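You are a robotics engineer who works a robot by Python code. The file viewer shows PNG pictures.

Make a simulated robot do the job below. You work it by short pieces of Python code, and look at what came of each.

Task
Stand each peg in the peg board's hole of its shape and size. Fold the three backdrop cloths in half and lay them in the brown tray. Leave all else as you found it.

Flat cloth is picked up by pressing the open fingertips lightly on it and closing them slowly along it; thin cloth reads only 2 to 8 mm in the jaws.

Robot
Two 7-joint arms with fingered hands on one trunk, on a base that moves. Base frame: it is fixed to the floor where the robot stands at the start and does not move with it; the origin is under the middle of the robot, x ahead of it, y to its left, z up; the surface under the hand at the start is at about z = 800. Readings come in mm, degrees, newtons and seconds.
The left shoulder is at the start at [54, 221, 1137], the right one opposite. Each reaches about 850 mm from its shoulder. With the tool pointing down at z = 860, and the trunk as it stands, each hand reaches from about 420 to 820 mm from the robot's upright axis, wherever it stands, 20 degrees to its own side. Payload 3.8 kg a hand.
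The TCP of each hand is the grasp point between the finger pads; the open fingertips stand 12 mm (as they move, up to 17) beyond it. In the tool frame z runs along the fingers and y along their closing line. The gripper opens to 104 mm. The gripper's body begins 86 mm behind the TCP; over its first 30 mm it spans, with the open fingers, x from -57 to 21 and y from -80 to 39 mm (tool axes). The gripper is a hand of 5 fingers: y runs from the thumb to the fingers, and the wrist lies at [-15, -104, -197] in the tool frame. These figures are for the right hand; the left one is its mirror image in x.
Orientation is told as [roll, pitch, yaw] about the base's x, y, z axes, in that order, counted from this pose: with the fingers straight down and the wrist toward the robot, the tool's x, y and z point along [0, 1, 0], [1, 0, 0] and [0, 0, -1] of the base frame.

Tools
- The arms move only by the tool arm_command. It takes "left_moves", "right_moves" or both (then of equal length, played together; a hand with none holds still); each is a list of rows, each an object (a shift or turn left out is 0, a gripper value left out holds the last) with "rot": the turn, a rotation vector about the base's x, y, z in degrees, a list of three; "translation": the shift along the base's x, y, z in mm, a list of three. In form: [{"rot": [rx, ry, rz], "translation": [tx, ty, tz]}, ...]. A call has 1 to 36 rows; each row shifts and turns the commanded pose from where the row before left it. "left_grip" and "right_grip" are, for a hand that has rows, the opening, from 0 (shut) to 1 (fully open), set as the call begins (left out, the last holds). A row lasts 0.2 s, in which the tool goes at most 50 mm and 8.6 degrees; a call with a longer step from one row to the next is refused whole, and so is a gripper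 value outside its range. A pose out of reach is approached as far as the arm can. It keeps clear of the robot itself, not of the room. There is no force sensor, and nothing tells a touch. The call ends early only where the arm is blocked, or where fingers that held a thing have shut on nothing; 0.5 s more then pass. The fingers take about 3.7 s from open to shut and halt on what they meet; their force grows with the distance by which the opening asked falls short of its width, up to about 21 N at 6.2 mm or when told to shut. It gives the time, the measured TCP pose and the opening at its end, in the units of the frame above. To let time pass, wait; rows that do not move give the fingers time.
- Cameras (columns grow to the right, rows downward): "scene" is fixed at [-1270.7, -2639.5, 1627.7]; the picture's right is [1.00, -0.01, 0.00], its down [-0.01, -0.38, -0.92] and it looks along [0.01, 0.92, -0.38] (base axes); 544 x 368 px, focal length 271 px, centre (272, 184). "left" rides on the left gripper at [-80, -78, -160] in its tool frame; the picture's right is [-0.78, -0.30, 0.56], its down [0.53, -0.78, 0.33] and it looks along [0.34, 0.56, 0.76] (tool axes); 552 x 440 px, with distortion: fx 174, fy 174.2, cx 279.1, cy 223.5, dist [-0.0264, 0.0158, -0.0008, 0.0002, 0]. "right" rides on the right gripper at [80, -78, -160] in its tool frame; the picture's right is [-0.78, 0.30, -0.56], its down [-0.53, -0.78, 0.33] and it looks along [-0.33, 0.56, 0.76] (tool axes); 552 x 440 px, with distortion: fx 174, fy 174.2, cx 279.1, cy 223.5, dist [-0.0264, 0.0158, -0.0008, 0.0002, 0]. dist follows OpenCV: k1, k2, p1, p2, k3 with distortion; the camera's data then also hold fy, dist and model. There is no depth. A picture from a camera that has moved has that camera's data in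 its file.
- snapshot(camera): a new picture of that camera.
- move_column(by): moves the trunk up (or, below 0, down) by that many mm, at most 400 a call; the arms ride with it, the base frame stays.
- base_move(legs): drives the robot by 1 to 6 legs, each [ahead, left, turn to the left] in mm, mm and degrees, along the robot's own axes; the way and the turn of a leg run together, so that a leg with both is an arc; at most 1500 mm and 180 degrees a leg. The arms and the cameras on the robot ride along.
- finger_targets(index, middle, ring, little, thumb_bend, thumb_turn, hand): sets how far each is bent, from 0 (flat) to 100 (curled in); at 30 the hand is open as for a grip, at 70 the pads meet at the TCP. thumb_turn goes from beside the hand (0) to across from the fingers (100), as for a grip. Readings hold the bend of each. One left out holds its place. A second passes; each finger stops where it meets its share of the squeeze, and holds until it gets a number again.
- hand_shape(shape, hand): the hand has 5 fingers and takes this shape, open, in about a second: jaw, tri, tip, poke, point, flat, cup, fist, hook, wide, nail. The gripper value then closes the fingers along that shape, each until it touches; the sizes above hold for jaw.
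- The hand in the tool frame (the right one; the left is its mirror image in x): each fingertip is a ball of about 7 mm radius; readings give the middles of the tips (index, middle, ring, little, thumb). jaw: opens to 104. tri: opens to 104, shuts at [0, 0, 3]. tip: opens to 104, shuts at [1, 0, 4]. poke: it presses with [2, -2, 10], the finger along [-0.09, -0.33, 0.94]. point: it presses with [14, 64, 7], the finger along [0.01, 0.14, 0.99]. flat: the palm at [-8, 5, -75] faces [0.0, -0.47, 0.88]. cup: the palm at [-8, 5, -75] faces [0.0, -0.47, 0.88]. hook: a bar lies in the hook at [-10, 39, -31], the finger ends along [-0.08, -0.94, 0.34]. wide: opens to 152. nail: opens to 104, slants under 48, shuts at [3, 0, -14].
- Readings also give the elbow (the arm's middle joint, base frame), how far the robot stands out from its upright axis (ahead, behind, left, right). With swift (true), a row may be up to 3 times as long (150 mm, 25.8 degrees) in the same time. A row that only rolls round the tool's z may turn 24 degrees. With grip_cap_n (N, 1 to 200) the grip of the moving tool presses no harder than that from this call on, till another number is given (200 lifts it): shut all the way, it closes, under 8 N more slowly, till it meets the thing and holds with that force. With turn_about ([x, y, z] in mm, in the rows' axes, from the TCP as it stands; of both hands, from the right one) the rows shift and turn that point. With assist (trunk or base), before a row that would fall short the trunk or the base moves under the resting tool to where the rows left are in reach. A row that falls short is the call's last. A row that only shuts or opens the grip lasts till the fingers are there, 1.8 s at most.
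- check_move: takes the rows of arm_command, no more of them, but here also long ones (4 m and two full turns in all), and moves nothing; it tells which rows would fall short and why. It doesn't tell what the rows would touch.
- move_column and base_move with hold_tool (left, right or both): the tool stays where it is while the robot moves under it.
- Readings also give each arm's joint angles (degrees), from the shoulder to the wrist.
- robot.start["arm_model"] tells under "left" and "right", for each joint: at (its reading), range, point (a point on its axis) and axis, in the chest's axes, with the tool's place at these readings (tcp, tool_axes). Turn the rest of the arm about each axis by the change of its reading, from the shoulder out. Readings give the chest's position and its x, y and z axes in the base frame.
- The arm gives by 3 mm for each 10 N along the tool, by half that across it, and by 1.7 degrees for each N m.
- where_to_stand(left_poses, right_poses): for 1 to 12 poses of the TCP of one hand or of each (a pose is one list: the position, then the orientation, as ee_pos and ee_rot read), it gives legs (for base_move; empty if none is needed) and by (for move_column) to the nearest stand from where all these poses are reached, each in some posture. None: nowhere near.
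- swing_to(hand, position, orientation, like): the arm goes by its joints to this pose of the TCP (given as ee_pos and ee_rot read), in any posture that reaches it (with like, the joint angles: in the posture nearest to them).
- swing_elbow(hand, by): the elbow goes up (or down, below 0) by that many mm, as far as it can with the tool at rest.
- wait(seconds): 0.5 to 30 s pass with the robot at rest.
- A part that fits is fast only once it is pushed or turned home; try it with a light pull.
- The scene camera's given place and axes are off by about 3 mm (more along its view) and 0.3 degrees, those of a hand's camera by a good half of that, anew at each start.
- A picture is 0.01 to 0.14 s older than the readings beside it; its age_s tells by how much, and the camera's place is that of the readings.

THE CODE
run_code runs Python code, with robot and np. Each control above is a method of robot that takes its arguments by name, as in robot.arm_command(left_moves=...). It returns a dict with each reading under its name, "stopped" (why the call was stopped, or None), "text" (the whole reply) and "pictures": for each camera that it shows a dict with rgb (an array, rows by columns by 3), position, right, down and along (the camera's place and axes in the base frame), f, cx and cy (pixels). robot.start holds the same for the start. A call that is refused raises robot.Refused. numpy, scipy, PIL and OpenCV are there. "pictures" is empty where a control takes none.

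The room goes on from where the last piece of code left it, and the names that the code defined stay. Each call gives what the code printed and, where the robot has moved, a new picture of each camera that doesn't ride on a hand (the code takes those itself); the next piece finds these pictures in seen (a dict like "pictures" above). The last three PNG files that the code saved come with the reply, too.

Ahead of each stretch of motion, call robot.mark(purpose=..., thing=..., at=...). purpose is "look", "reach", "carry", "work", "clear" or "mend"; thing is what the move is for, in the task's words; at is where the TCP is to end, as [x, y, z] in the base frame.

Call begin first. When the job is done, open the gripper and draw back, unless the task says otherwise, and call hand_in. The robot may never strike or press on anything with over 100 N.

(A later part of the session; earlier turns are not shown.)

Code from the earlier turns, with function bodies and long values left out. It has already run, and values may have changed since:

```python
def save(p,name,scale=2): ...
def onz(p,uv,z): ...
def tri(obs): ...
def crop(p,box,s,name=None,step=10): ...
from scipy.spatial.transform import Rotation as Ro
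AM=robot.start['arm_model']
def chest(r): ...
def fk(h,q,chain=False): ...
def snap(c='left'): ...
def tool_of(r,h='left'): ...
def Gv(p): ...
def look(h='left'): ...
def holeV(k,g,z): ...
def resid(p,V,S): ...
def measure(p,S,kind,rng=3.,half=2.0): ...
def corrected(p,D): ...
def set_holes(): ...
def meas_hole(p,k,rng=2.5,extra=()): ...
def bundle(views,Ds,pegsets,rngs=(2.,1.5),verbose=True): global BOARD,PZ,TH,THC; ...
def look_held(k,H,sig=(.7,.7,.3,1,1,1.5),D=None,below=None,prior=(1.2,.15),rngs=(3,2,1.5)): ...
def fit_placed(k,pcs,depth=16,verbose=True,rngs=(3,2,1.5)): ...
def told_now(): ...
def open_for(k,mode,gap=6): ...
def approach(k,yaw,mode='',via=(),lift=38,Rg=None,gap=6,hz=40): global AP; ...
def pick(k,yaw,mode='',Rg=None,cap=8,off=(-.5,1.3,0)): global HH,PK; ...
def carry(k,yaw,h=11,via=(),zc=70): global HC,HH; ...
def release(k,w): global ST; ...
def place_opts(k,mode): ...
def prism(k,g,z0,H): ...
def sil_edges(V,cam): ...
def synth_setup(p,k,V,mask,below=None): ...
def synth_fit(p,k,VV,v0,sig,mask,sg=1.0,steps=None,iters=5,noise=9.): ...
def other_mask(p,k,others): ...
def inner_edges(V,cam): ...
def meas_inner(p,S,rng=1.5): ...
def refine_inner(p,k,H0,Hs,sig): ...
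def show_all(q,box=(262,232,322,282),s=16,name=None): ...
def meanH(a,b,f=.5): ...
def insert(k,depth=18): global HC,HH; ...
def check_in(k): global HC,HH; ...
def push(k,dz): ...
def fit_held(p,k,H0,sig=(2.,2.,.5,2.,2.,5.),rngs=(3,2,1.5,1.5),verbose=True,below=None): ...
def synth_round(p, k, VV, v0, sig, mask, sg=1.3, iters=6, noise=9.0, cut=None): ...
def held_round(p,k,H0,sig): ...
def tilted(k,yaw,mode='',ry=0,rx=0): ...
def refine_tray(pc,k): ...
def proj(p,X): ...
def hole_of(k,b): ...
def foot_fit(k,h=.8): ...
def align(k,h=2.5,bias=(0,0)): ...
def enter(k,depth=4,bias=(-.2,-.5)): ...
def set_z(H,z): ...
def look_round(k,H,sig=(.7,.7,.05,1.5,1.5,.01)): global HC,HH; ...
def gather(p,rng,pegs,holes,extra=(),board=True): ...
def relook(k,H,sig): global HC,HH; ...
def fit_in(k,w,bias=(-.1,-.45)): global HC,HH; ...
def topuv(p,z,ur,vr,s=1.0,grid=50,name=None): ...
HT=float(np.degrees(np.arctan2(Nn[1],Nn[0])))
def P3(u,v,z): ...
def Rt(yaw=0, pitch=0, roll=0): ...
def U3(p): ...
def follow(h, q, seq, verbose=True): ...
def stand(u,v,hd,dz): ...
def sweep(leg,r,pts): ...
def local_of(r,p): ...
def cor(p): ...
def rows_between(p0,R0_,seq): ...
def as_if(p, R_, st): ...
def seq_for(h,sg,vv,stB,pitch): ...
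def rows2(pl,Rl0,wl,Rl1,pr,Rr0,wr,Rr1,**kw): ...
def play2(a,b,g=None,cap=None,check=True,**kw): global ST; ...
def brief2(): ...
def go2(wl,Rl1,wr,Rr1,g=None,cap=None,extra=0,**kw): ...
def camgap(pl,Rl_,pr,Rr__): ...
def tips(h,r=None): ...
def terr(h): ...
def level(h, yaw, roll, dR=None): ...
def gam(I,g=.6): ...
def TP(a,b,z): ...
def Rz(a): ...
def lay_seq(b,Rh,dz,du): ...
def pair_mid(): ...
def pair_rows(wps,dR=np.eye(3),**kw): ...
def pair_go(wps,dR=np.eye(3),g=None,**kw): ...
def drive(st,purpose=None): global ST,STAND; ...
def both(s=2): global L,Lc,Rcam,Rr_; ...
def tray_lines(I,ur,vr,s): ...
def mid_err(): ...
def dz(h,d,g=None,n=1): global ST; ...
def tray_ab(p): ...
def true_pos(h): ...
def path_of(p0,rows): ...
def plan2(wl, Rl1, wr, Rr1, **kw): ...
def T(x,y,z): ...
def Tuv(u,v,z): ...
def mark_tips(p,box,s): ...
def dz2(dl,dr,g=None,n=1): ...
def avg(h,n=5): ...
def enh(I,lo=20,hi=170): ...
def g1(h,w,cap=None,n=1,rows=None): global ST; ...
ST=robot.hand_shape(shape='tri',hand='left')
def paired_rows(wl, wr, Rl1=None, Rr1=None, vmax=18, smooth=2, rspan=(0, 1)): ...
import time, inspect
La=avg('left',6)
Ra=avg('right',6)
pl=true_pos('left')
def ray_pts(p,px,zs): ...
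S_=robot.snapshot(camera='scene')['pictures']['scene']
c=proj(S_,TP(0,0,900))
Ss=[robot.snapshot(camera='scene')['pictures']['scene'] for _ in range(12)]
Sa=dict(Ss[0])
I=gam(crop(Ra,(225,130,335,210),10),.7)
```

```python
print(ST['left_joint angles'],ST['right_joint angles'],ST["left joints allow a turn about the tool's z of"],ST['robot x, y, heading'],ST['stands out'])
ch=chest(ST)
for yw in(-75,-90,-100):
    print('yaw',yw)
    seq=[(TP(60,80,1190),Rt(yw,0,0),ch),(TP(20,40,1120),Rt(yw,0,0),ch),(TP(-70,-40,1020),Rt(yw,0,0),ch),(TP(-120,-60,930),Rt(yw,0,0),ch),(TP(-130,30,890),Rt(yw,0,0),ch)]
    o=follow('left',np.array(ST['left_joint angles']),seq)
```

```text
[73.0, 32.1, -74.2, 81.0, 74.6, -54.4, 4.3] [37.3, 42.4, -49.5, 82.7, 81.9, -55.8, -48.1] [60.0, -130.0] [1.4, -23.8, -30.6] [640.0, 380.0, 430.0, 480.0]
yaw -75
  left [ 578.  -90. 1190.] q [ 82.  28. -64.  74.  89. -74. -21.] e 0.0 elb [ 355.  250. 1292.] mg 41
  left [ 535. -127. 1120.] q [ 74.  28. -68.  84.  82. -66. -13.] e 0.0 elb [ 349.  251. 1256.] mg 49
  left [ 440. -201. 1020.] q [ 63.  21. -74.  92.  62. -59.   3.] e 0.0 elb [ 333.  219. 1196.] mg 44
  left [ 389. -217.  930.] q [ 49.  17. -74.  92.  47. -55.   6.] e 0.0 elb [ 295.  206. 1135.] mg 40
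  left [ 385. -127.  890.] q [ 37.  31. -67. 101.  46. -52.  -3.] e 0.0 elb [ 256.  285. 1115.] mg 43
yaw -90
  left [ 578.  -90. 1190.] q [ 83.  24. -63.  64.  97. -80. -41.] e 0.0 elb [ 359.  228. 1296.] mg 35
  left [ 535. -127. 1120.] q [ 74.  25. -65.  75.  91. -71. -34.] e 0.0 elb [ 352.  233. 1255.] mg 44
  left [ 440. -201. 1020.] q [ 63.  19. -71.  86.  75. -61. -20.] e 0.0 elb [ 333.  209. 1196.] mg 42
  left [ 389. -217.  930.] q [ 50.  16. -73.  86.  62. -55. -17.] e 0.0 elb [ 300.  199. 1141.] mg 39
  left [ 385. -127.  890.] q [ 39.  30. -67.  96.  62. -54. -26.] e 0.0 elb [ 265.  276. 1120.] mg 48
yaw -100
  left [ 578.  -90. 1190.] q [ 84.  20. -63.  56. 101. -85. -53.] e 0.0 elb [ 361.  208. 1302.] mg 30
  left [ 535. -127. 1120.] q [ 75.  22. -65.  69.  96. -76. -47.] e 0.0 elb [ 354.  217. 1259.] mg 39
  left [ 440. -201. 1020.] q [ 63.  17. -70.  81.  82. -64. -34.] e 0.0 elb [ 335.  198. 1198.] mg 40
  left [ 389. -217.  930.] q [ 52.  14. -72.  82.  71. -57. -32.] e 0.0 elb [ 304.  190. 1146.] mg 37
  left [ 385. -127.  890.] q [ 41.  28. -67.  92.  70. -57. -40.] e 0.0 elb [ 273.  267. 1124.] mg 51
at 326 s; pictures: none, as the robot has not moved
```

```python
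tl=TP(65,85,1200)
robot.mark(purpose='mend',thing='blue backdrop cloth',at=[float(x) for x in tl])
go2([TP(50,80,1140),tl],Rt(-98,0,0),[P3(480,-385,950)],Rt(45,1.5,0),vmax=25)
La=avg('left',4);Ra=avg('right',4);save(La,'l.png',2);save(Ra,'r.png',2)
```

```text
left uvz [ 583.3  -84.5 1200. ] rpy [0.0, -0.1, -117.0] w 5.1 q [ 86.  20. -63.  55. 101. -85. -52.] elb [ 362.  210. 1309.] bend [69.0, 70.0, 100.0, 100.0, 69.0, 100.0]
right uvz [ 479.7 -384.9  949.7] rpy [-0.1, -1.4, 26.6] w 28.9 q [ 42.  49. -45.  76.  88. -59. -50.] elb [  85. -473. 1177.] bend [58.0, 58.0, 95.0, 96.0, 59.0, 100.0]
t 328.6 chest z 1321.2 out [640.0, 380.0, 380.0, 500.0]
at 329 s; pictures: scene, l.png, r.png
```

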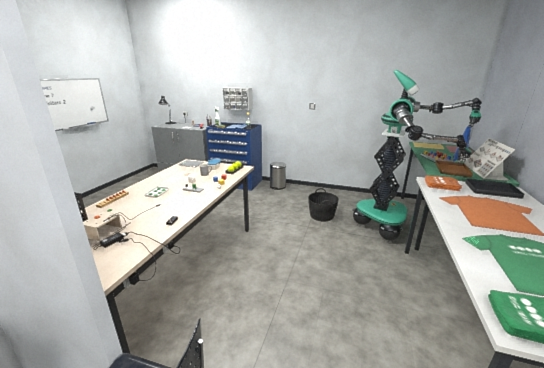

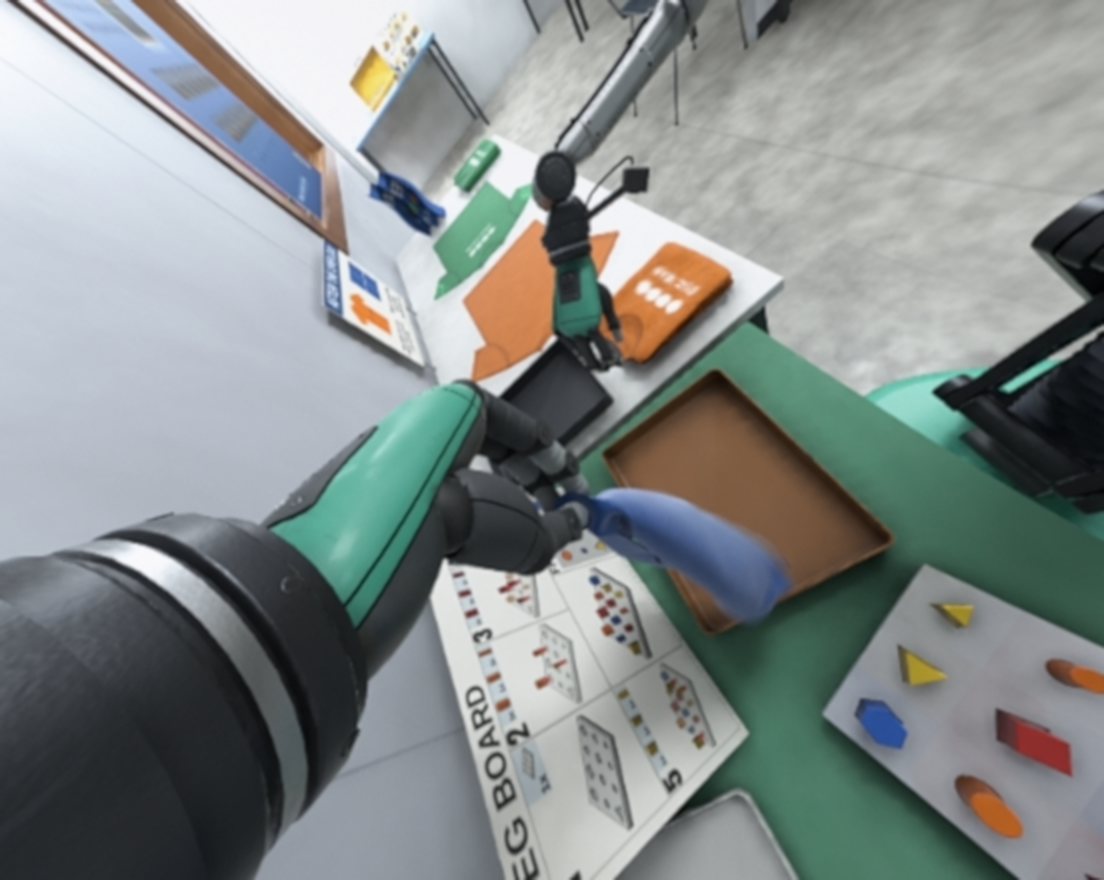

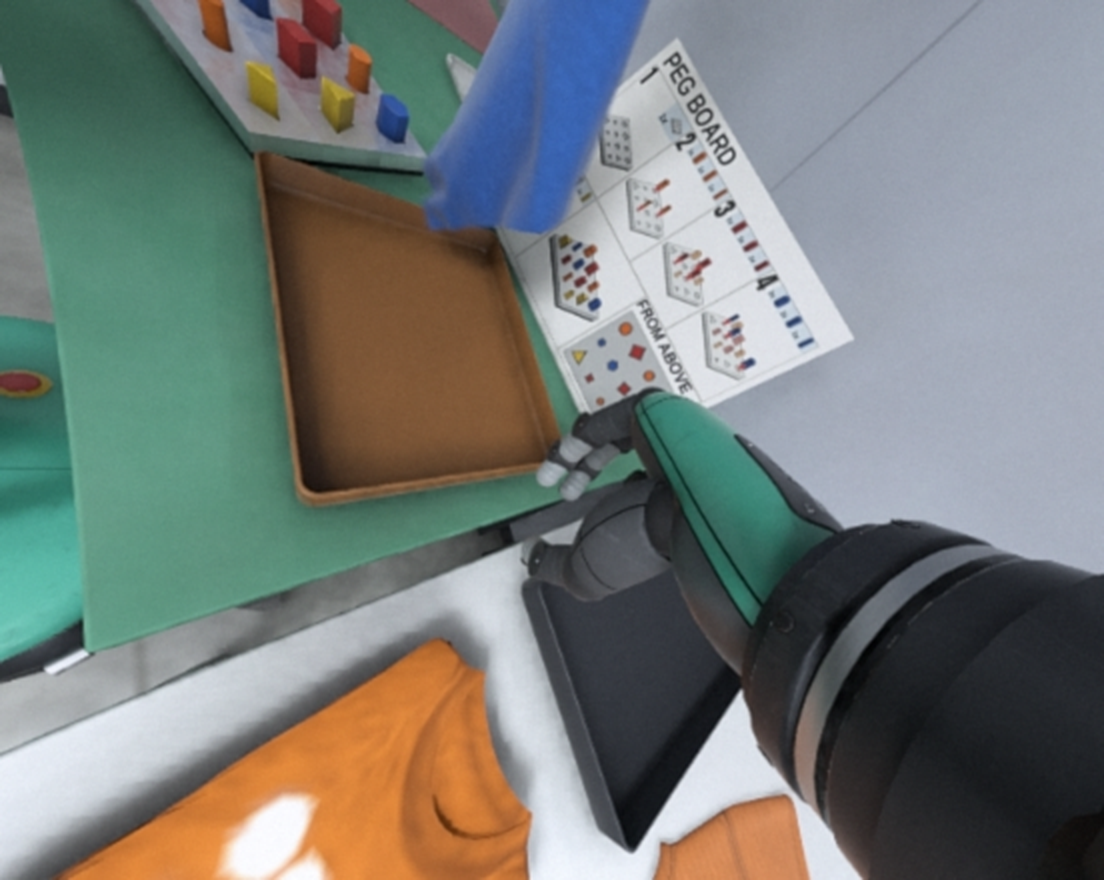

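```python
time.sleep(1.5)
La=avg('left',3);Ra=avg('right',3)
crop(La,(275,225,415,325),8,'a.png'); crop(Ra,(195,0,345,135),7,'b.png')
Ss=[robot.snapshot(camera='scene')['pictures']['scene'] for _ in range(6)]
Sa=dict(Ss[0]);Sa['rgb']=np.mean([q['rgb'] for q in Ss],0).round().astype(np.uint8)
crop(Sa,(440,105,495,175),14,'c.png')
```

```text
at 332 s; pictures: a.png, b.png, c.png
```

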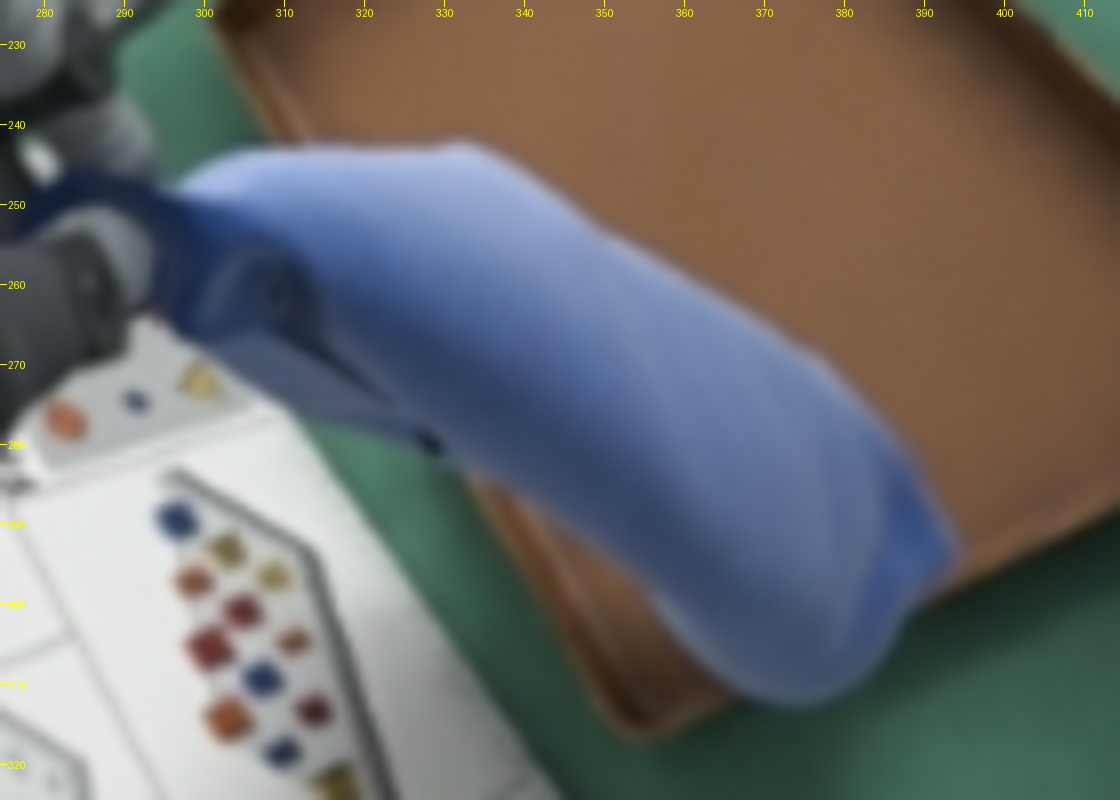

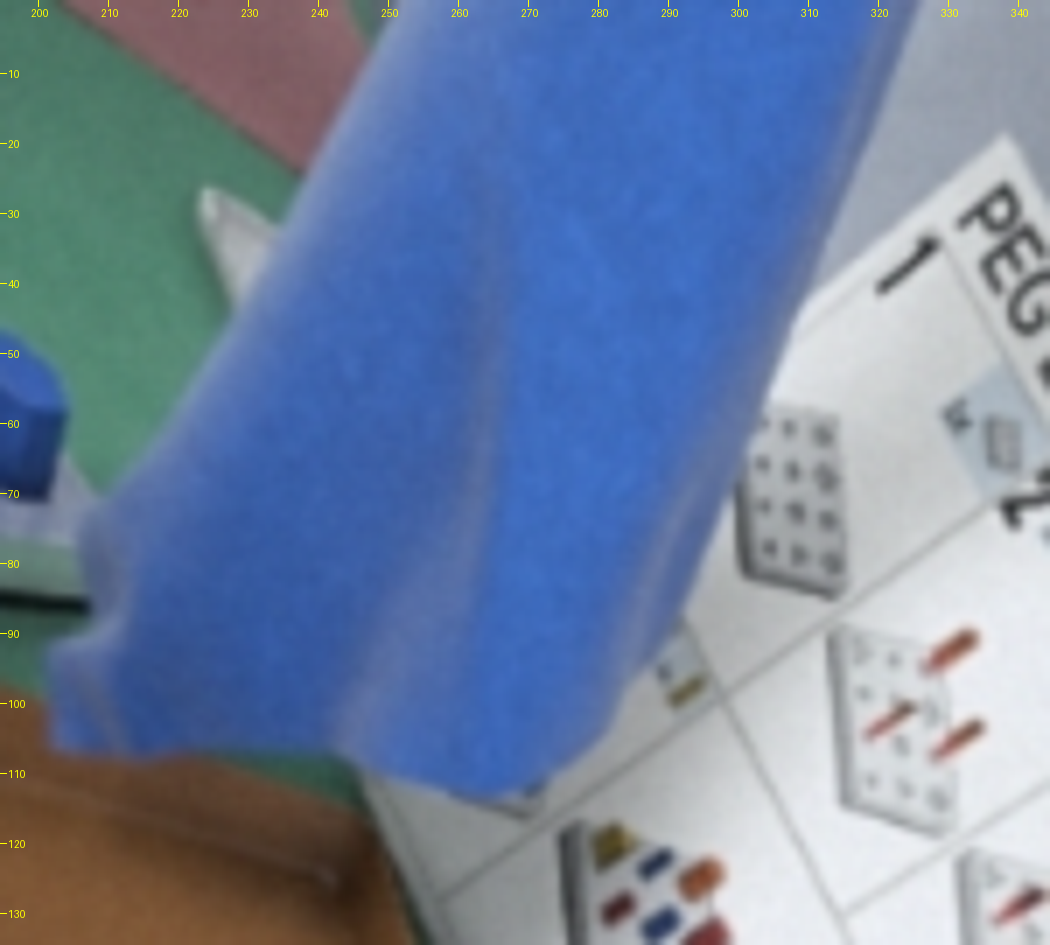

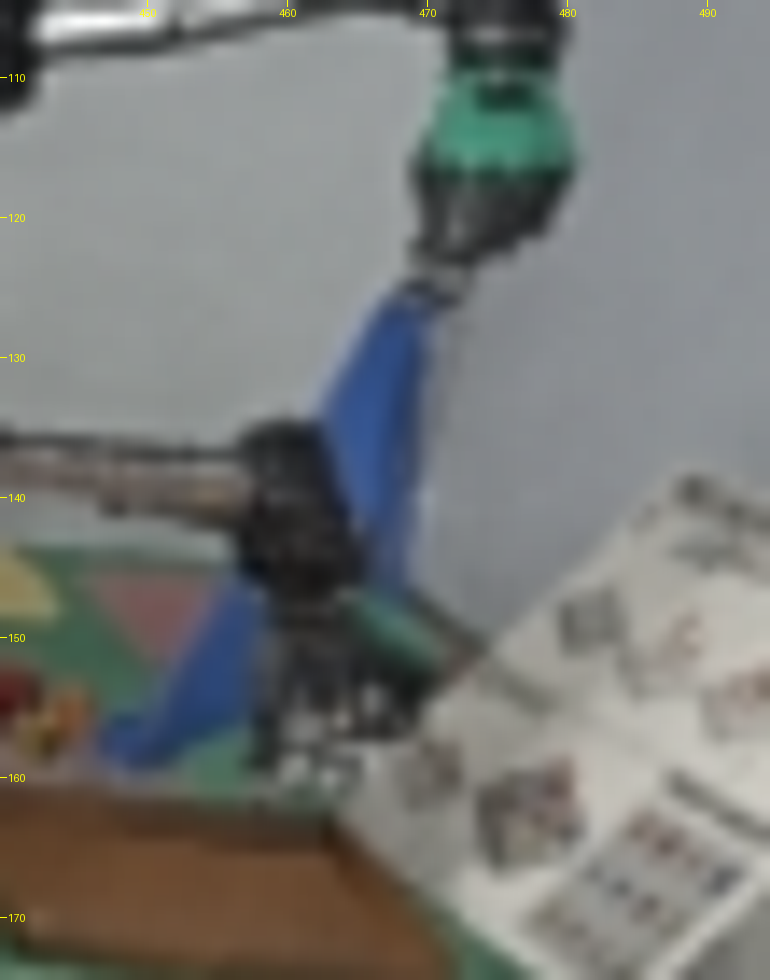

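```python
def bluemask(I):
    I=I.astype(float);return (I[...,2]>I[...,0]*1.25+8)&(I[...,2]>I[...,1]*1.12+5)
out=[]
for i in range(6):
    p=look('right');m=bluemask(p['rgb'])[0:140,215:340];ys,xs=np.nonzero(m);out.append((round(xs.mean()+215,1),round(ys.mean(),1),m.sum()));time.sleep(.1)
print(out)
La=avg('left',2);Ra=avg('right',2)
crop(La,(275,225,415,325),8,'a.png'); crop(Ra,(195,0,345,135),7,'b.png')
X,e=tri([(La,np.array((393,293.))),(Ra,np.array((202,100.)))]);print(tray_ab(X).round(),e,np.linalg.norm(X-true_pos('left')),tray_ab(true_pos('left')))
```

```text
[(np.float64(265.1), np.float64(53.5), np.int64(8617)), (np.float64(265.1), np.float64(53.5), np.int64(8612)), (np.float64(265.1), np.float64(53.5), np.int64(8608)), (np.float64(265.1), np.float64(53.6), np.int64(8620)), (np.float64(265.1), np.float64(53.5), np.int64(8615)), (np.float64(265.1), np.float64(53.5), np.int64(8611))]
[  0. 153. 834.] [array([ 0.3, -0. ]), array([0.3, 0.1])] 369.5818734260073 [  63.76   85.97 1191.77]
at 334 s; pictures: a.png, b.png
```

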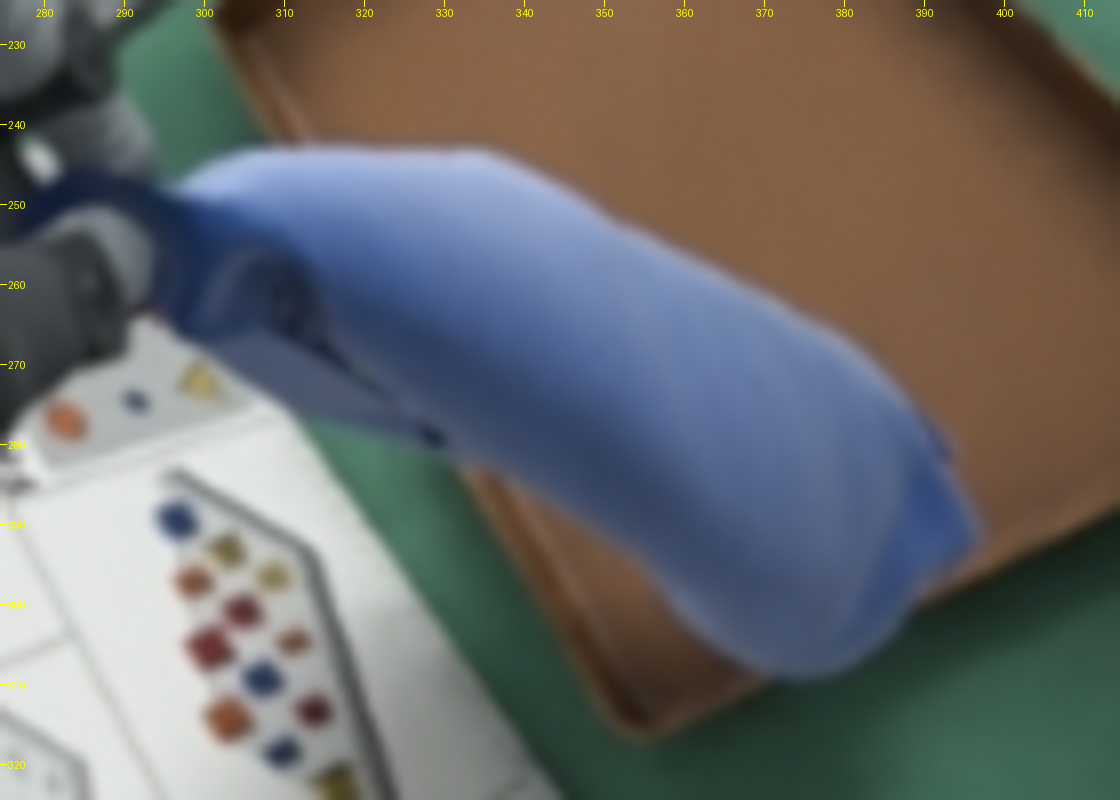

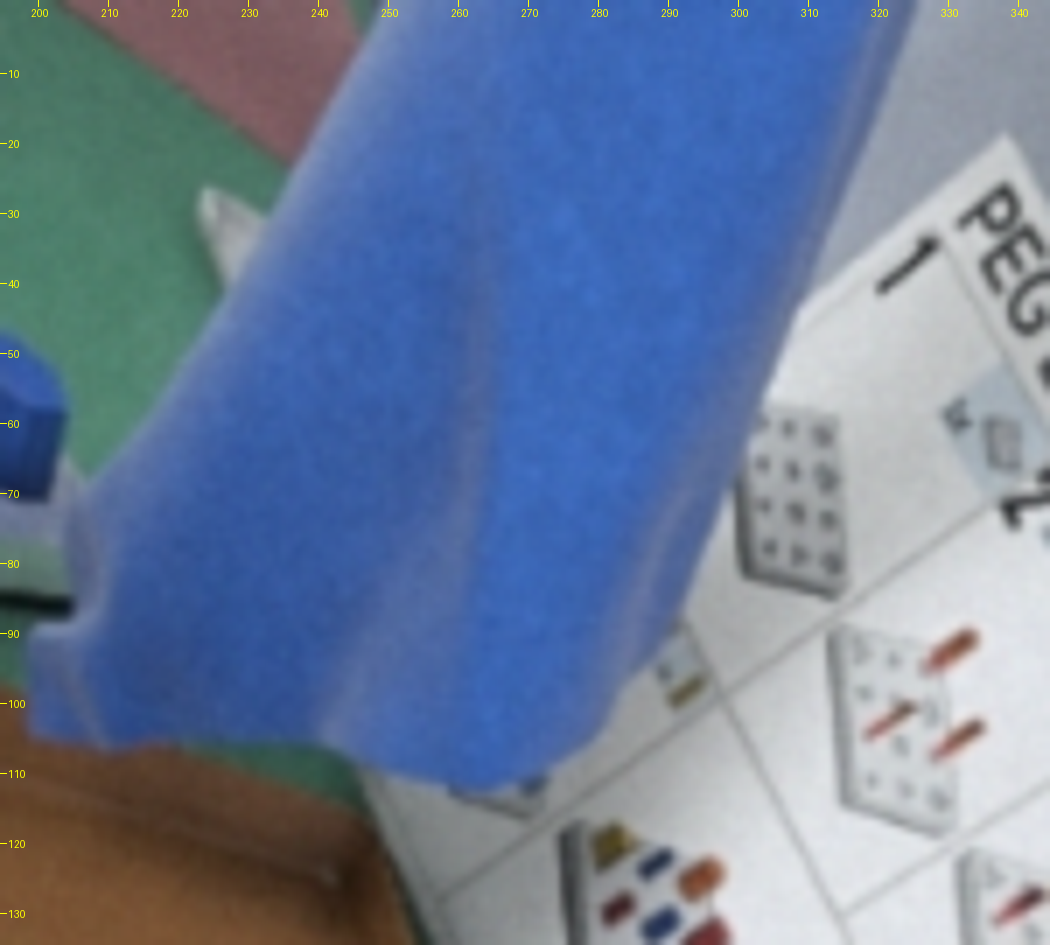

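```python
ch=chest(ST);print(AM['left']['range'])
for yw in(25,45,65,85):
    print('yaw',yw)
    seq=[(TP(55,60,1195),Rt(-30,0,0),ch),(TP(45,40,1195),Rt(yw,0,0),ch),(TP(50,110,1060),Rt(yw,0,0),ch),(TP(50,170,920),Rt(yw,0,0),ch)]
    o=follow('left',np.array(ST['left_joint angles']),seq)
def Rax(zdir,ydir):
    # table-frame directions -> tool rotation
    A=Rz(HT);z=A@np.array(zdir,float);z/=np.linalg.norm(z);y=A@np.array(ydir,float);y-=z*(y@z);y/=np.linalg.norm(y);return np.c_[np.cross(y,z),y,z]
def azel(az,el):a,e=np.radians([az,el]);return np.array([np.cos(a)*np.cos(e),np.sin(a)*np.cos(e),np.sin(e)])
for az in(20,45,70):
  for el in(0,-30):
    R_=Rax(azel(az,el),azel(az-90,0));print(az,el)
    follow('right',np.array(ST['right_joint angles']),[(P3(460,-280,980),Rax(azel(az,-40),azel(az,50)),ch),(P3(500,-130,980),R_,ch)])
```

```text
[[-66.0, 170.0], [-23.0, 147.0], [-147.0, 147.0], [2.0, 144.0], [-164.0, 164.0], [-115.0, 115.0], [-172.0, 172.0]]
yaw 25
  left [ 571. -109. 1195.] q [ 90.  29. -78.  88.  65. -74.  42.] e 0.0 elb [ 356.  250. 1326.] mg 41
  left [ 560. -129. 1195.] q [ 107.    9. -101.   74.   72.  -94.  100.] e 0.0 elb [ 348.  151. 1400.] mg 21
  left [ 570.  -59. 1060.] q [ 89.  22. -98.  86.  52. -90. 104.] e 0.0 elb [ 361.  218. 1306.] mg 25
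  left [574.   1. 920.] q [ 60.  28. -82.  83.  27. -83.  97.] e 0.0 elb [ 322.  255. 1186.] mg 32
yaw 45
  left [ 571. -109. 1195.] q [ 90.  29. -78.  88.  65. -74.  42.] e 0.0 elb [ 356.  250. 1326.] mg 41
  left [ 560. -129. 1195.] q [ 109.   -0. -106.   61.   80. -101.  113.] e 0.0 elb [ 336.  106. 1404.] mg 14
  left [ 570.  -59. 1060.] q [  93.   14. -104.   76.   63.  -96.  120.] e 0.0 elb [ 362.  175. 1324.] mg 19
  left [574.   1. 920.] q [ 66.  21. -88.  74.  35. -92. 115.] e 0.0 elb [ 336.  216. 1202.] mg 23
yaw 65
  left [ 571. -109. 1195.] q [ 90.  29. -78.  88.  65. -74.  42.] e 0.0 elb [ 356.  250. 1326.] mg 41
  left [ 560. -129. 1195.] q [ 106.  -10. -106.   41.   83. -110.  121.] e 0.0 elb [ 321.   58. 1386.] mg 5
  left [ 570.  -59. 1060.] q [  94.    6. -107.   62.   73. -102.  132.] e 0.0 elb [ 356.  134. 1327.] mg 13
  left [574.   1. 920.] q [ 70.  13. -92.  60.  46. -97. 129.] e 0.0 elb [ 342.  174. 1215.] mg 18
yaw 85
  left [ 571. -109. 1195.] q [ 90.  29. -78.  88.  65. -74.  42.] e 0.0 elb [ 356.  250. 1326.] mg 41
  left [ 560. -129. 1195.] q [ 100.  -21.  -98.   19.   74. -114.  127.] e 22.1 elb [ 296.   12. 1360.] mg 1
  left [ 570.  -59. 1060.] q [  91.   -3. -106.   44.   79. -108.  140.] e 0.0 elb [ 344.   93. 1314.] mg 7
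  left [574.   1. 920.] q [  71.    4.  -93.   42.   55. -101.  139.] e 0.0 elb [ 336.  127. 1220.] mg 14
20 0
  right [ 460. -280.  980.] q [-11.  19.  -2. 104.  98. -26. -80.] e 0.0 elb [ -66. -327. 1044.] mg 40
  right [ 500. -130.  980.] q [ -16.  -22.   -1.   90.  163.  -17. -111.] e 85.0 elb [ -48. -122. 1053.] mg 1
20 -30
  right [ 460. -280.  980.] q [-11.  19.  -2. 104.  98. -26. -80.] e 0.0 elb [ -66. -327. 1044.] mg 40
  right [ 500. -130.  980.] q [ -2.  -1. -35. 103. -53. -55. 126.] e 0.0 elb [  -5. -220. 1029.] mg 22
45 0
  right [ 460. -280.  980.] q [  4.  17.   5.  86. 102. -63. -86.] e 0.0 elb [   6. -335. 1045.] mg 40
  right [ 500. -130.  980.] q [-10.  -8. -10.  92. 113. -12. -33.] e 0.0 elb [ -36. -188. 1032.] mg 15
45 -30
  right [ 460. -280.  980.] q [  4.  17.   5.  86. 102. -63. -86.] e 0.0 elb [   6. -335. 1045.] mg 40
  right [ 500. -130.  980.] q [ -5.   2. -22. 108.  -9. -36.  80.] e 0.0 elb [ -22. -238. 1027.] mg 25
70 0
  right [ 460. -280.  980.] q [ 27.  22.  -6.  58. 110. -88. -96.] e 0.0 elb [  97. -376. 1090.] mg 27
  right [ 500. -130.  980.] q [  2.   4. -10.  83. 103. -36. -11.] e 0.0 elb [  12. -262. 1030.] mg 27
70 -30
  right [ 460. -280.  980.] q [ 27.  22.  -6.  58. 110. -88. -96.] e 0.0 elb [  97. -376. 1090.] mg 27
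  right [ 500. -130.  980.] q [  7.  17. -23. 100.  44. -36.  43.] e 0.0 elb [  19. -327. 1044.] mg 40
at 334 s; pictures: none, as the robot has not moved
```

```python
for pos in[(470,-150),(450,-90)]:
  for pt in(0,-15,-25):
    print(pos,'pitch',pt)
    seq=[(P3(530,(pos[1]-85)/2,1200),Rt(-140,pt/2,0),ch),(P3(*pos,1200),Rt(-180,pt,0),ch),(P3(*pos,1200),Rt(-210,pt,0),ch),(P3(*pos,1200),Rt(-235,pt,0),ch),(P3(*pos,1200),Rt(-255,pt,0),ch)]
    o=follow('left',np.array(ST['left_joint angles']),seq)
```

```text
(470, -150) pitch 0
  left [ 530. -118. 1200.] q [  92.    3.  -71.   33.  112. -105.  -91.] e 0.0 elb [ 353.  123. 1339.] mg 10
  left [ 470. -150. 1200.] q [  98.  -17.  -81.   12.  113. -114. -129.] e 51.0 elb [ 308.   27. 1358.] mg 1
  left [ 470. -150. 1200.] q [  99.  -22. -105.    3.  118. -114. -171.] e 96.3 elb [ 294.    7. 1350.] mg 1
  left [ 470. -150. 1200.] q [ 101.  -19.  -95.   17.  100. -114. -171.] e 112.2 elb [ 301.   20. 1368.] mg 1
  left [ 470. -150. 1200.] q [ 105.  -20. -106.   28.  106. -114. -171.] e 119.3 elb [ 296.   16. 1379.] mg 1
(470, -150) pitch -15
  left [ 530. -118. 1200.] q [  94.    6.  -76.   40.  111. -102.  -87.] e 0.0 elb [ 355.  133. 1346.] mg 13
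  left [ 470. -150. 1200.] q [ 100.    1.  -88.   52.  117. -107. -113.] e 0.0 elb [ 346.  111. 1371.] mg 8
  left [ 470. -150. 1200.] q [ 103.   -2.  -94.   50.  116. -113. -143.] e 0.0 elb [ 338.   93. 1383.] mg 2
  left [ 470. -150. 1200.] q [ 106.   -3.  -97.   53.  112. -114. -166.] e 1.2 elb [ 335.   92. 1393.] mg 1
  left [ 470. -150. 1200.] q [ 104.   -1.  -93.   59.  102. -114. -171.] e 44.9 elb [ 339.  100. 1386.] mg 1
(470, -150) pitch -25
  left [ 530. -118. 1200.] q [  96.    6.  -79.   44.  110. -101.  -85.] e 0.0 elb [ 355.  136. 1352.] mg 14
  left [ 470. -150. 1200.] q [ 103.    6.  -90.   65.  112. -100. -107.] e 0.0 elb [ 349.  134. 1383.] mg 15
  left [ 470. -150. 1200.] q [ 105.    6.  -93.   66.  112. -103. -136.] e 0.0 elb [ 348.  135. 1391.] mg 12
  left [ 470. -150. 1200.] q [ 105.    7.  -93.   69.  108. -105. -160.] e 0.0 elb [ 348.  139. 1394.] mg 10
  left [ 470. -150. 1200.] q [ 102.    8.  -88.   71.  100. -109. -171.] e 27.5 elb [ 352.  144. 1379.] mg 1
(450, -90) pitch 0
  left [ 530.  -87. 1200.] q [  92.   11.  -73.   42.  116. -105.  -89.] e 0.0 elb [ 360.  161. 1334.] mg 10
  left [ 450.  -90. 1200.] q [  98.   10.  -88.   56.  128. -114. -113.] e 0.1 elb [ 358.  156. 1358.] mg 1
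  left [ 450.  -90. 1200.] q [ 109.    0. -110.   51.  136. -114. -147.] e 26.6 elb [ 338.  110. 1402.] mg 1
  left [ 450.  -90. 1200.] q [ 115.   -4. -118.   55.  131. -114. -171.] e 24.8 elb [ 324.   94. 1426.] mg 1
  left [ 450.  -90. 1200.] q [ 112.   -0. -108.   63.  115. -114. -171.] e 59.0 elb [ 332.  107. 1418.] mg 1
(450, -90) pitch -15
  left [ 530.  -87. 1200.] q [  94.   13.  -78.   49.  114. -102.  -86.] e 0.0 elb [ 360.  168. 1344.] mg 13
  left [ 450.  -90. 1200.] q [ 102.   17.  -90.   73.  121. -103. -107.] e 0.0 elb [ 357.  189. 1377.] mg 12
  left [ 450.  -90. 1200.] q [ 106.   13.  -96.   73.  120. -109. -136.] e 0.0 elb [ 352.  172. 1395.] mg 6
  left [ 450.  -90. 1200.] q [ 108.   12.  -98.   75.  115. -111. -160.] e 0.0 elb [ 349.  168. 1405.] mg 4
  left [ 450.  -90. 1200.] q [ 105.   13.  -93.   79.  105. -114. -171.] e 20.4 elb [ 352.  172. 1393.] mg 1
(450, -90) pitch -25
  left [ 530.  -87. 1200.] q [  96.   13.  -80.   52.  112. -100.  -84.] e 0.0 elb [ 360.  171. 1351.] mg 15
  left [ 450.  -90. 1200.] q [ 105.   20.  -91.   83.  115.  -98. -103.] e 0.0 elb [ 354.  205. 1389.] mg 17
  left [ 450.  -90. 1200.] q [ 107.   19.  -94.   85.  114. -101. -132.] e 0.0 elb [ 352.  204. 1398.] mg 14
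  left [ 450.  -90. 1200.] q [ 107.   20.  -94.   87.  110. -104. -156.] e 0.0 elb [ 351.  207. 1400.] mg 11
  left [ 450.  -90. 1200.] q [ 104.   21.  -90.   89.  104. -107. -171.] e 13.0 elb [ 354.  212. 1387.] mg 1
at 334 s; pictures: none, as the robot has not moved
```

```python
q=np.array(ST['left_joint angles']);pp,RR,pts,ax=fk('left',q,True);print('axis7 in tool',(RR.T@ax[6]).round(2),'pts in tool',((pts[3:]-pp)@RR).round())
def camclear(h,q):
    pp,RR,pts,ax=fk(h,q,True);c=pp+RR@np.array([-80 if h=='left' else 80,-78,-170]);a,b=pts[3],pts[5]
    t=np.clip((c-a)@(b-a)/((b-a)@(b-a)),0,1);return np.linalg.norm(c-a-t*(b-a))
print('now',camclear('left',q))
def tiltR(tau,phi):
    # leans the downward direction by tau toward table azimuth phi
    d=Rz(HT)@azel(phi,0);return Ro.from_rotvec(np.cross([0,0,-1.],d)*np.radians(tau)).as_matrix()
for tau in(25,35,42):
    print('tau',tau)
    seq=[(P3(560,-110,1195),tiltR(tau*.6,-60)@Rt(-118,-12,0),ch),(P3(530,-140,1190),tiltR(tau,-60)@Rt(-140,-24,0),ch),(P3(505,-160,1185),tiltR(tau,-60)@Rt(-165,-28,0),ch),(P3(490,-160,1185),tiltR(tau,-60)@Rt(-190,-28,0),ch),(P3(480,-150,1185),tiltR(tau*.6,-60)@Rt(-215,-28,0),ch),(P3(470,-130,1190),tiltR(tau*.2,-60)@Rt(-238,-26,0),ch)]
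    o=follow('left',q,seq);print([round(camclear('left',x[0])) for x in o],[round(np.degrees(np.arccos(-s[1][2,2]))) for s in seq])
```

```text
axis7 in tool [-0.  -0.6 -0.8] pts in tool [[-262. -259. -109.]
 [-161. -224. -131.]
 [  15. -104. -197.]
 [  15.  -71. -153.]]
now 69.74193037578465
tau 25
  left [ 560. -110. 1195.] q [ 85.  22. -66.  66. 101. -82. -66.] e 0.0 elb [ 361.  218. 1306.] mg 33
  left [ 530. -140. 1190.] q [ 88.  24. -73.  82.  94. -77. -74.] e 0.0 elb [ 360.  225. 1314.] mg 38
  left [ 505. -160. 1185.] q [ 91.  22. -79.  87.  92. -77. -90.] e 0.0 elb [ 361.  216. 1329.] mg 38
  left [ 490. -160. 1185.] q [  94.   23.  -82.   92.   93.  -79. -110.] e 0.0 elb [ 360.  223. 1339.] mg 36
  left [ 480. -150. 1185.] q [  99.   20.  -87.   88.   99.  -88. -135.] e 0.0 elb [ 359.  204. 1365.] mg 27
  left [ 470. -130. 1190.] q [ 104.   16.  -92.   82.  104.  -99. -160.] e 0.0 elb [ 355.  186. 1385.] mg 12
[60, 62, 58, 65, 80, 96] [13, 31, 42, 48, 42, 31]
tau 35
  left [ 560. -110. 1195.] q [ 81.  26. -62.  73.  99. -78. -67.] e 0.0 elb [ 357.  238. 1288.] mg 37
  left [ 530. -140. 1190.] q [ 80.  30. -67.  91.  88. -69. -74.] e 0.0 elb [ 353.  257. 1285.] mg 46
  left [ 505. -160. 1185.] q [ 85.  28. -74.  97.  84. -70. -88.] e 0.0 elb [ 356.  247. 1302.] mg 45
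  left [ 490. -160. 1185.] q [  88.   30.  -78.  101.   85.  -71. -108.] e 0.0 elb [ 355.  255. 1314.] mg 43
  left [ 480. -150. 1185.] q [  97.   24.  -85.   94.   95.  -83. -133.] e 0.0 elb [ 358.  226. 1354.] mg 32
  left [ 470. -130. 1190.] q [ 103.   18.  -91.   84.  103.  -98. -159.] e 0.0 elb [ 355.  194. 1383.] mg 13
[64, 72, 69, 73, 81, 96] [18, 38, 49, 57, 48, 33]
tau 42
  left [ 560. -110. 1195.] q [ 78.  28. -59.  77.  98. -75. -67.] e 0.0 elb [ 353.  250. 1275.] mg 40
  left [ 530. -140. 1190.] q [ 75.  33. -63.  97.  84. -64. -75.] e 0.0 elb [ 344.  275. 1262.] mg 47
  left [ 505. -160. 1185.] q [ 80.  32. -71. 103.  79. -65. -87.] e 0.0 elb [ 350.  267. 1280.] mg 41
  left [ 490. -160. 1185.] q [  84.   34.  -76.  107.   79.  -65. -107.] e 0.0 elb [ 349.  275. 1296.] mg 37
  left [ 480. -150. 1185.] q [  95.   27.  -84.   98.   92.  -80. -132.] e 0.0 elb [ 357.  240. 1345.] mg 35
  left [ 470. -130. 1190.] q [ 103.   19.  -91.   86.  103.  -97. -159.] e 0.0 elb [ 356.  200. 1382.] mg 13
[67, 78, 76, 79, 82, 96] [21, 43, 55, 63, 52, 34]
at 334 s; pictures: none, as the robot has not moved
```

```python
from scipy.spatial.transform import RotationSpline
from scipy.interpolate import CubicSpline,PchipInterpolator
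def key_seq(p0,R0_,keys,n,ts=None):
    P=np.array([p0]+[k[0] for k in keys]);Rs=Ro.from_matrix([R0_]+[k[1] for k in keys])
    if ts is None:
        d=np.maximum(np.linalg.norm(np.diff(P,axis=0),axis=1)/40,(Rs[1:]*Rs[:-1].inv()).magnitude()*57.3/7)+1e-3;ts=np.r_[0,np.cumsum(d)]/d.sum()
    w=np.ones(n)
    if n>=3:w[0]=.5;w[-1]=.4
    if n>=6:w[0]=.35;w[1]=.75;w[-1]=.25;w[-2]=.6
    f=np.cumsum(w)/w.sum();f[-1]=1
    Pp=PchipInterpolator(ts,P)(f);RR=RotationSpline(ts,Rs)(f).as_matrix()
    return list(zip(Pp,RR))
def key_rows(h,keys,n,ts=None,p0=None):
    p,R0_=tool_of(ST,h);p0=p if p0 is None else p0
    rows=rows_between(p0,R0_,key_seq(p0,R0_,keys,n,ts))
    print(h,'max step',round(max(np.linalg.norm(r['translation']) for r in rows),1),round(max(np.linalg.norm(r['rot']) for r in rows),1));return rows
tau=35
keysL=[(P3(560,-105,1198),tiltR(tau*.6,-60)@Rt(-112,-14,0)),(P3(530,-130,1192),tiltR(tau,-60)@Rt(-138,-26,0)),(P3(505,-150,1188),tiltR(tau,-60)@Rt(-165,-30,0)),(P3(490,-150,1188),tiltR(tau*.9,-60)@Rt(-190,-30,0)),(P3(480,-140,1188),tiltR(tau*.55,-60)@Rt(-213,-27,0)),(P3(475,-125,1190),tiltR(tau*.15,-60)@Rt(-235,-24,0))]
Rpre=Rax(azel(72,-12),azel(-18,0))
keysR=[(P3(462,-352,975),Rax(azel(55,-52),azel(15,15))),(P3(445,-325,990),Rpre)]
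a=key_rows('left',keysL,28);b=key_rows('right',keysR,28)
print(robot.check_move(left_moves=a,right_moves=b)['text'])
o=follow('right',np.array(ST['right_joint angles']),[(p,R_,ch) for p,R_ in keysR]);print([round(camclear('right',x[0])) for x in o],camclear('right',np.array(ST['right_joint angles'])))
a0=key_rows('left',[(P3(530,-118,1200),Rt(-140,-10,0)),(P3(470,-150,1200),Rt(-180,-20,0)),(P3(470,-150,1200),Rt(-230,-22,0))],28)
print(robot.check_move(left_moves=a0)['text'])
```

```text
left max step 9.4 6.2
right max step 4.4 4.3
every row is in reach
left fingertips at the last pose, as now bent (base frame): [[416.0, -262.0, 1183.0], [399.0, -269.0, 1184.0], [378.0, -250.0, 1250.0], [366.0, -253.0, 1254.0], [412.0, -275.0, 1191.0]]
right fingertips at the last pose, as now bent (base frame): [[339.0, -460.0, 998.0], [337.0, -463.0, 981.0], [276.0, -495.0, 978.0], [271.0, -501.0, 968.0], [301.0, -435.0, 990.0]]
  right [ 462. -352.  975.] q [  3.  34.  -2.  92.  92. -46. -39.] e 0.0 elb [ -16. -409. 1081.] mg 52
  right [ 445. -325.  990.] q [  1.  17.  12.  86.  96. -59.  -1.] e 0.0 elb [ -10. -337. 1044.] mg 40
[100, 102] 91.56354051403356
left max step 11.2 5.2
every row is in reach
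left fingertips at the last pose, as now bent (base frame): [[402.0, -283.0, 1194.0], [386.0, -291.0, 1194.0], [366.0, -282.0, 1262.0], [355.0, -287.0, 1267.0], [399.0, -297.0, 1201.0]]
at 334 s; pictures: scene
```

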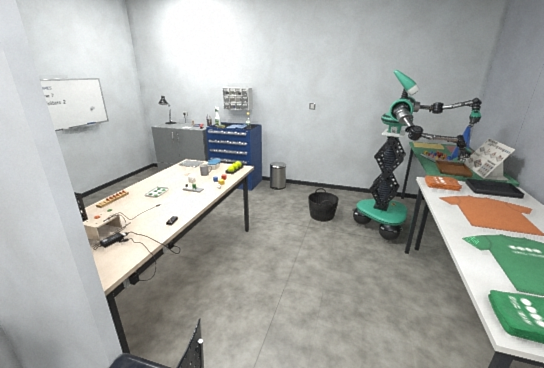

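```python
robot.mark(purpose='mend',thing='blue backdrop cloth',at=[float(x) for x in keysL[-1][0]])
ok=play2(a[:9],b[:9],check=False);c_=camclear('left',np.array(ST['left_joint angles']));print('clear',c_)
if ok and c_>63:
    play2(a[9:],b[9:],check=False);print('clear',camclear('left',np.array(ST['left_joint angles'])))
time.sleep(2)
La=avg('left',2);Ra=avg('right',2);save(La,'l.png',2);save(Ra,'r.png',2)
```

```text
left uvz [ 530.3 -130.9 1191.7] rpy [35.6, 14.5, -143.7] w 5.1 q [ 81.  31. -68.  94.  86. -69. -70.] elb [ 351.  264. 1289.] bend [69.0, 70.0, 100.0, 100.0, 69.0, 100.0]
right uvz [ 467.2 -361.3  969.4] rpy [14.8, -24.0, 2.1] w 28.9 q [ 18.  55. -29.  89. 107. -35. -45.] elb [   6. -480. 1157.] bend [58.0, 58.0, 95.0, 96.0, 59.0, 100.0]
t 336.3 chest z 1323.0 out [570.0, 380.0, 420.0, 520.0] 
clear 74.02757336199532
left uvz [ 474.6 -125.3 1189.9] rpy [0.9, 29.3, 106.8] w 5.1 q [  98.   15.  -84.   79.   99. -106. -157.] elb [ 359.  181. 1360.] bend [69.0, 70.0, 100.0, 100.0, 69.0, 100.0]
right uvz [ 446.3 -325.3  990. ] rpy [77.9, -0.1, -37.0] w 28.9 q [  4.  47. -20.  86. 141. -34. -19.] elb [ -27. -451. 1118.] bend [58.0, 58.0, 95.0, 96.0, 59.0, 100.0]
t 340.4 chest z 1321.1 out [550.0, 380.0, 340.0, 500.0] 
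clear 93.06156395057197
at 341 s; pictures: scene, l.png, r.png
```

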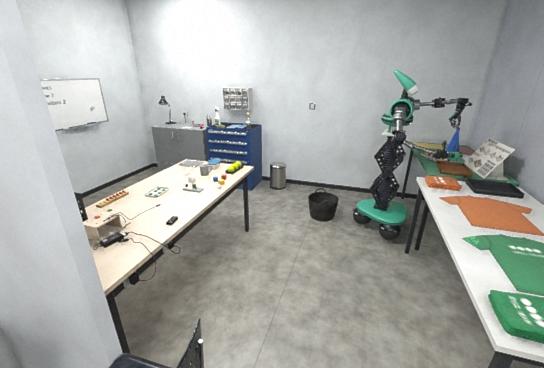

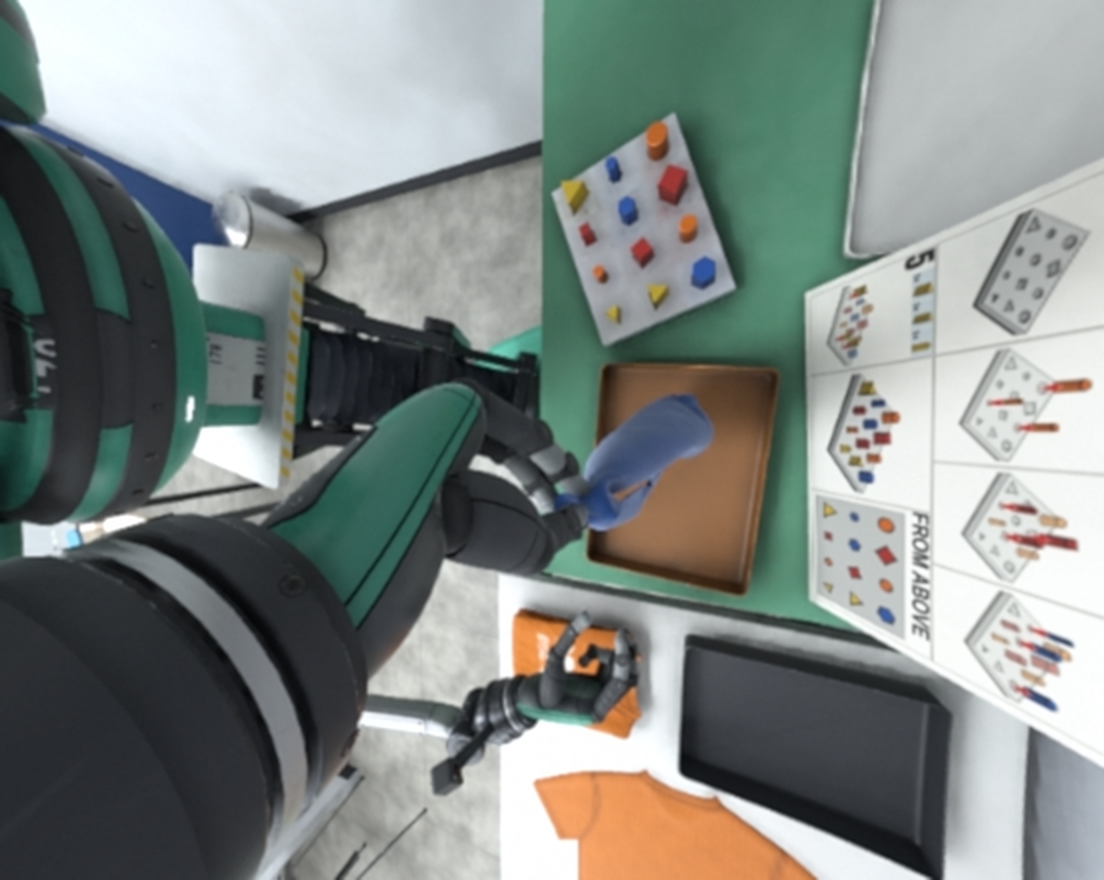

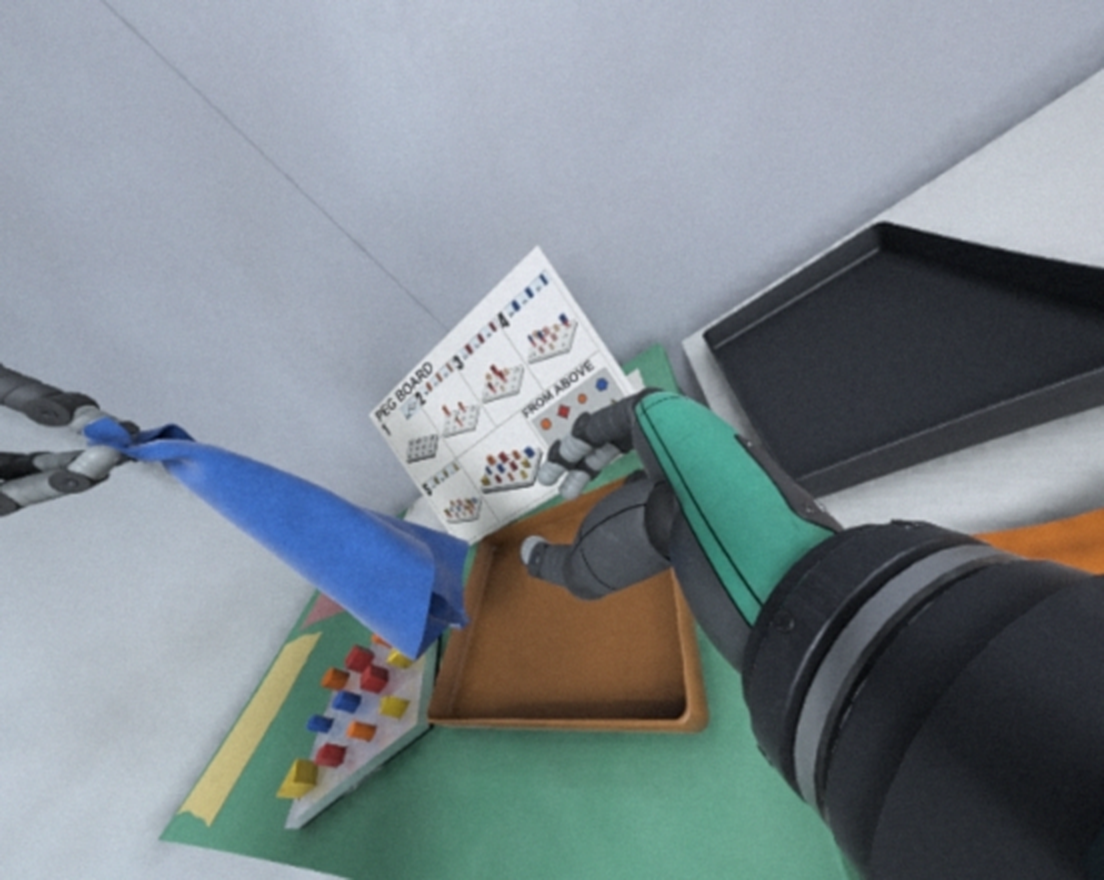

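```python
time.sleep(1.5)
La=avg('left',5);Ra=avg('right',5)
gam(crop(La,(275,185,370,275),11),.8).save('a.png'); gam(crop(Ra,(150,230,250,340),10),.8).save('b.png'); gam(crop(Ra,(30,190,130,260),10),.8).save('c.png')
```

```text
at 341 s; pictures: a.png, b.png, c.png
```

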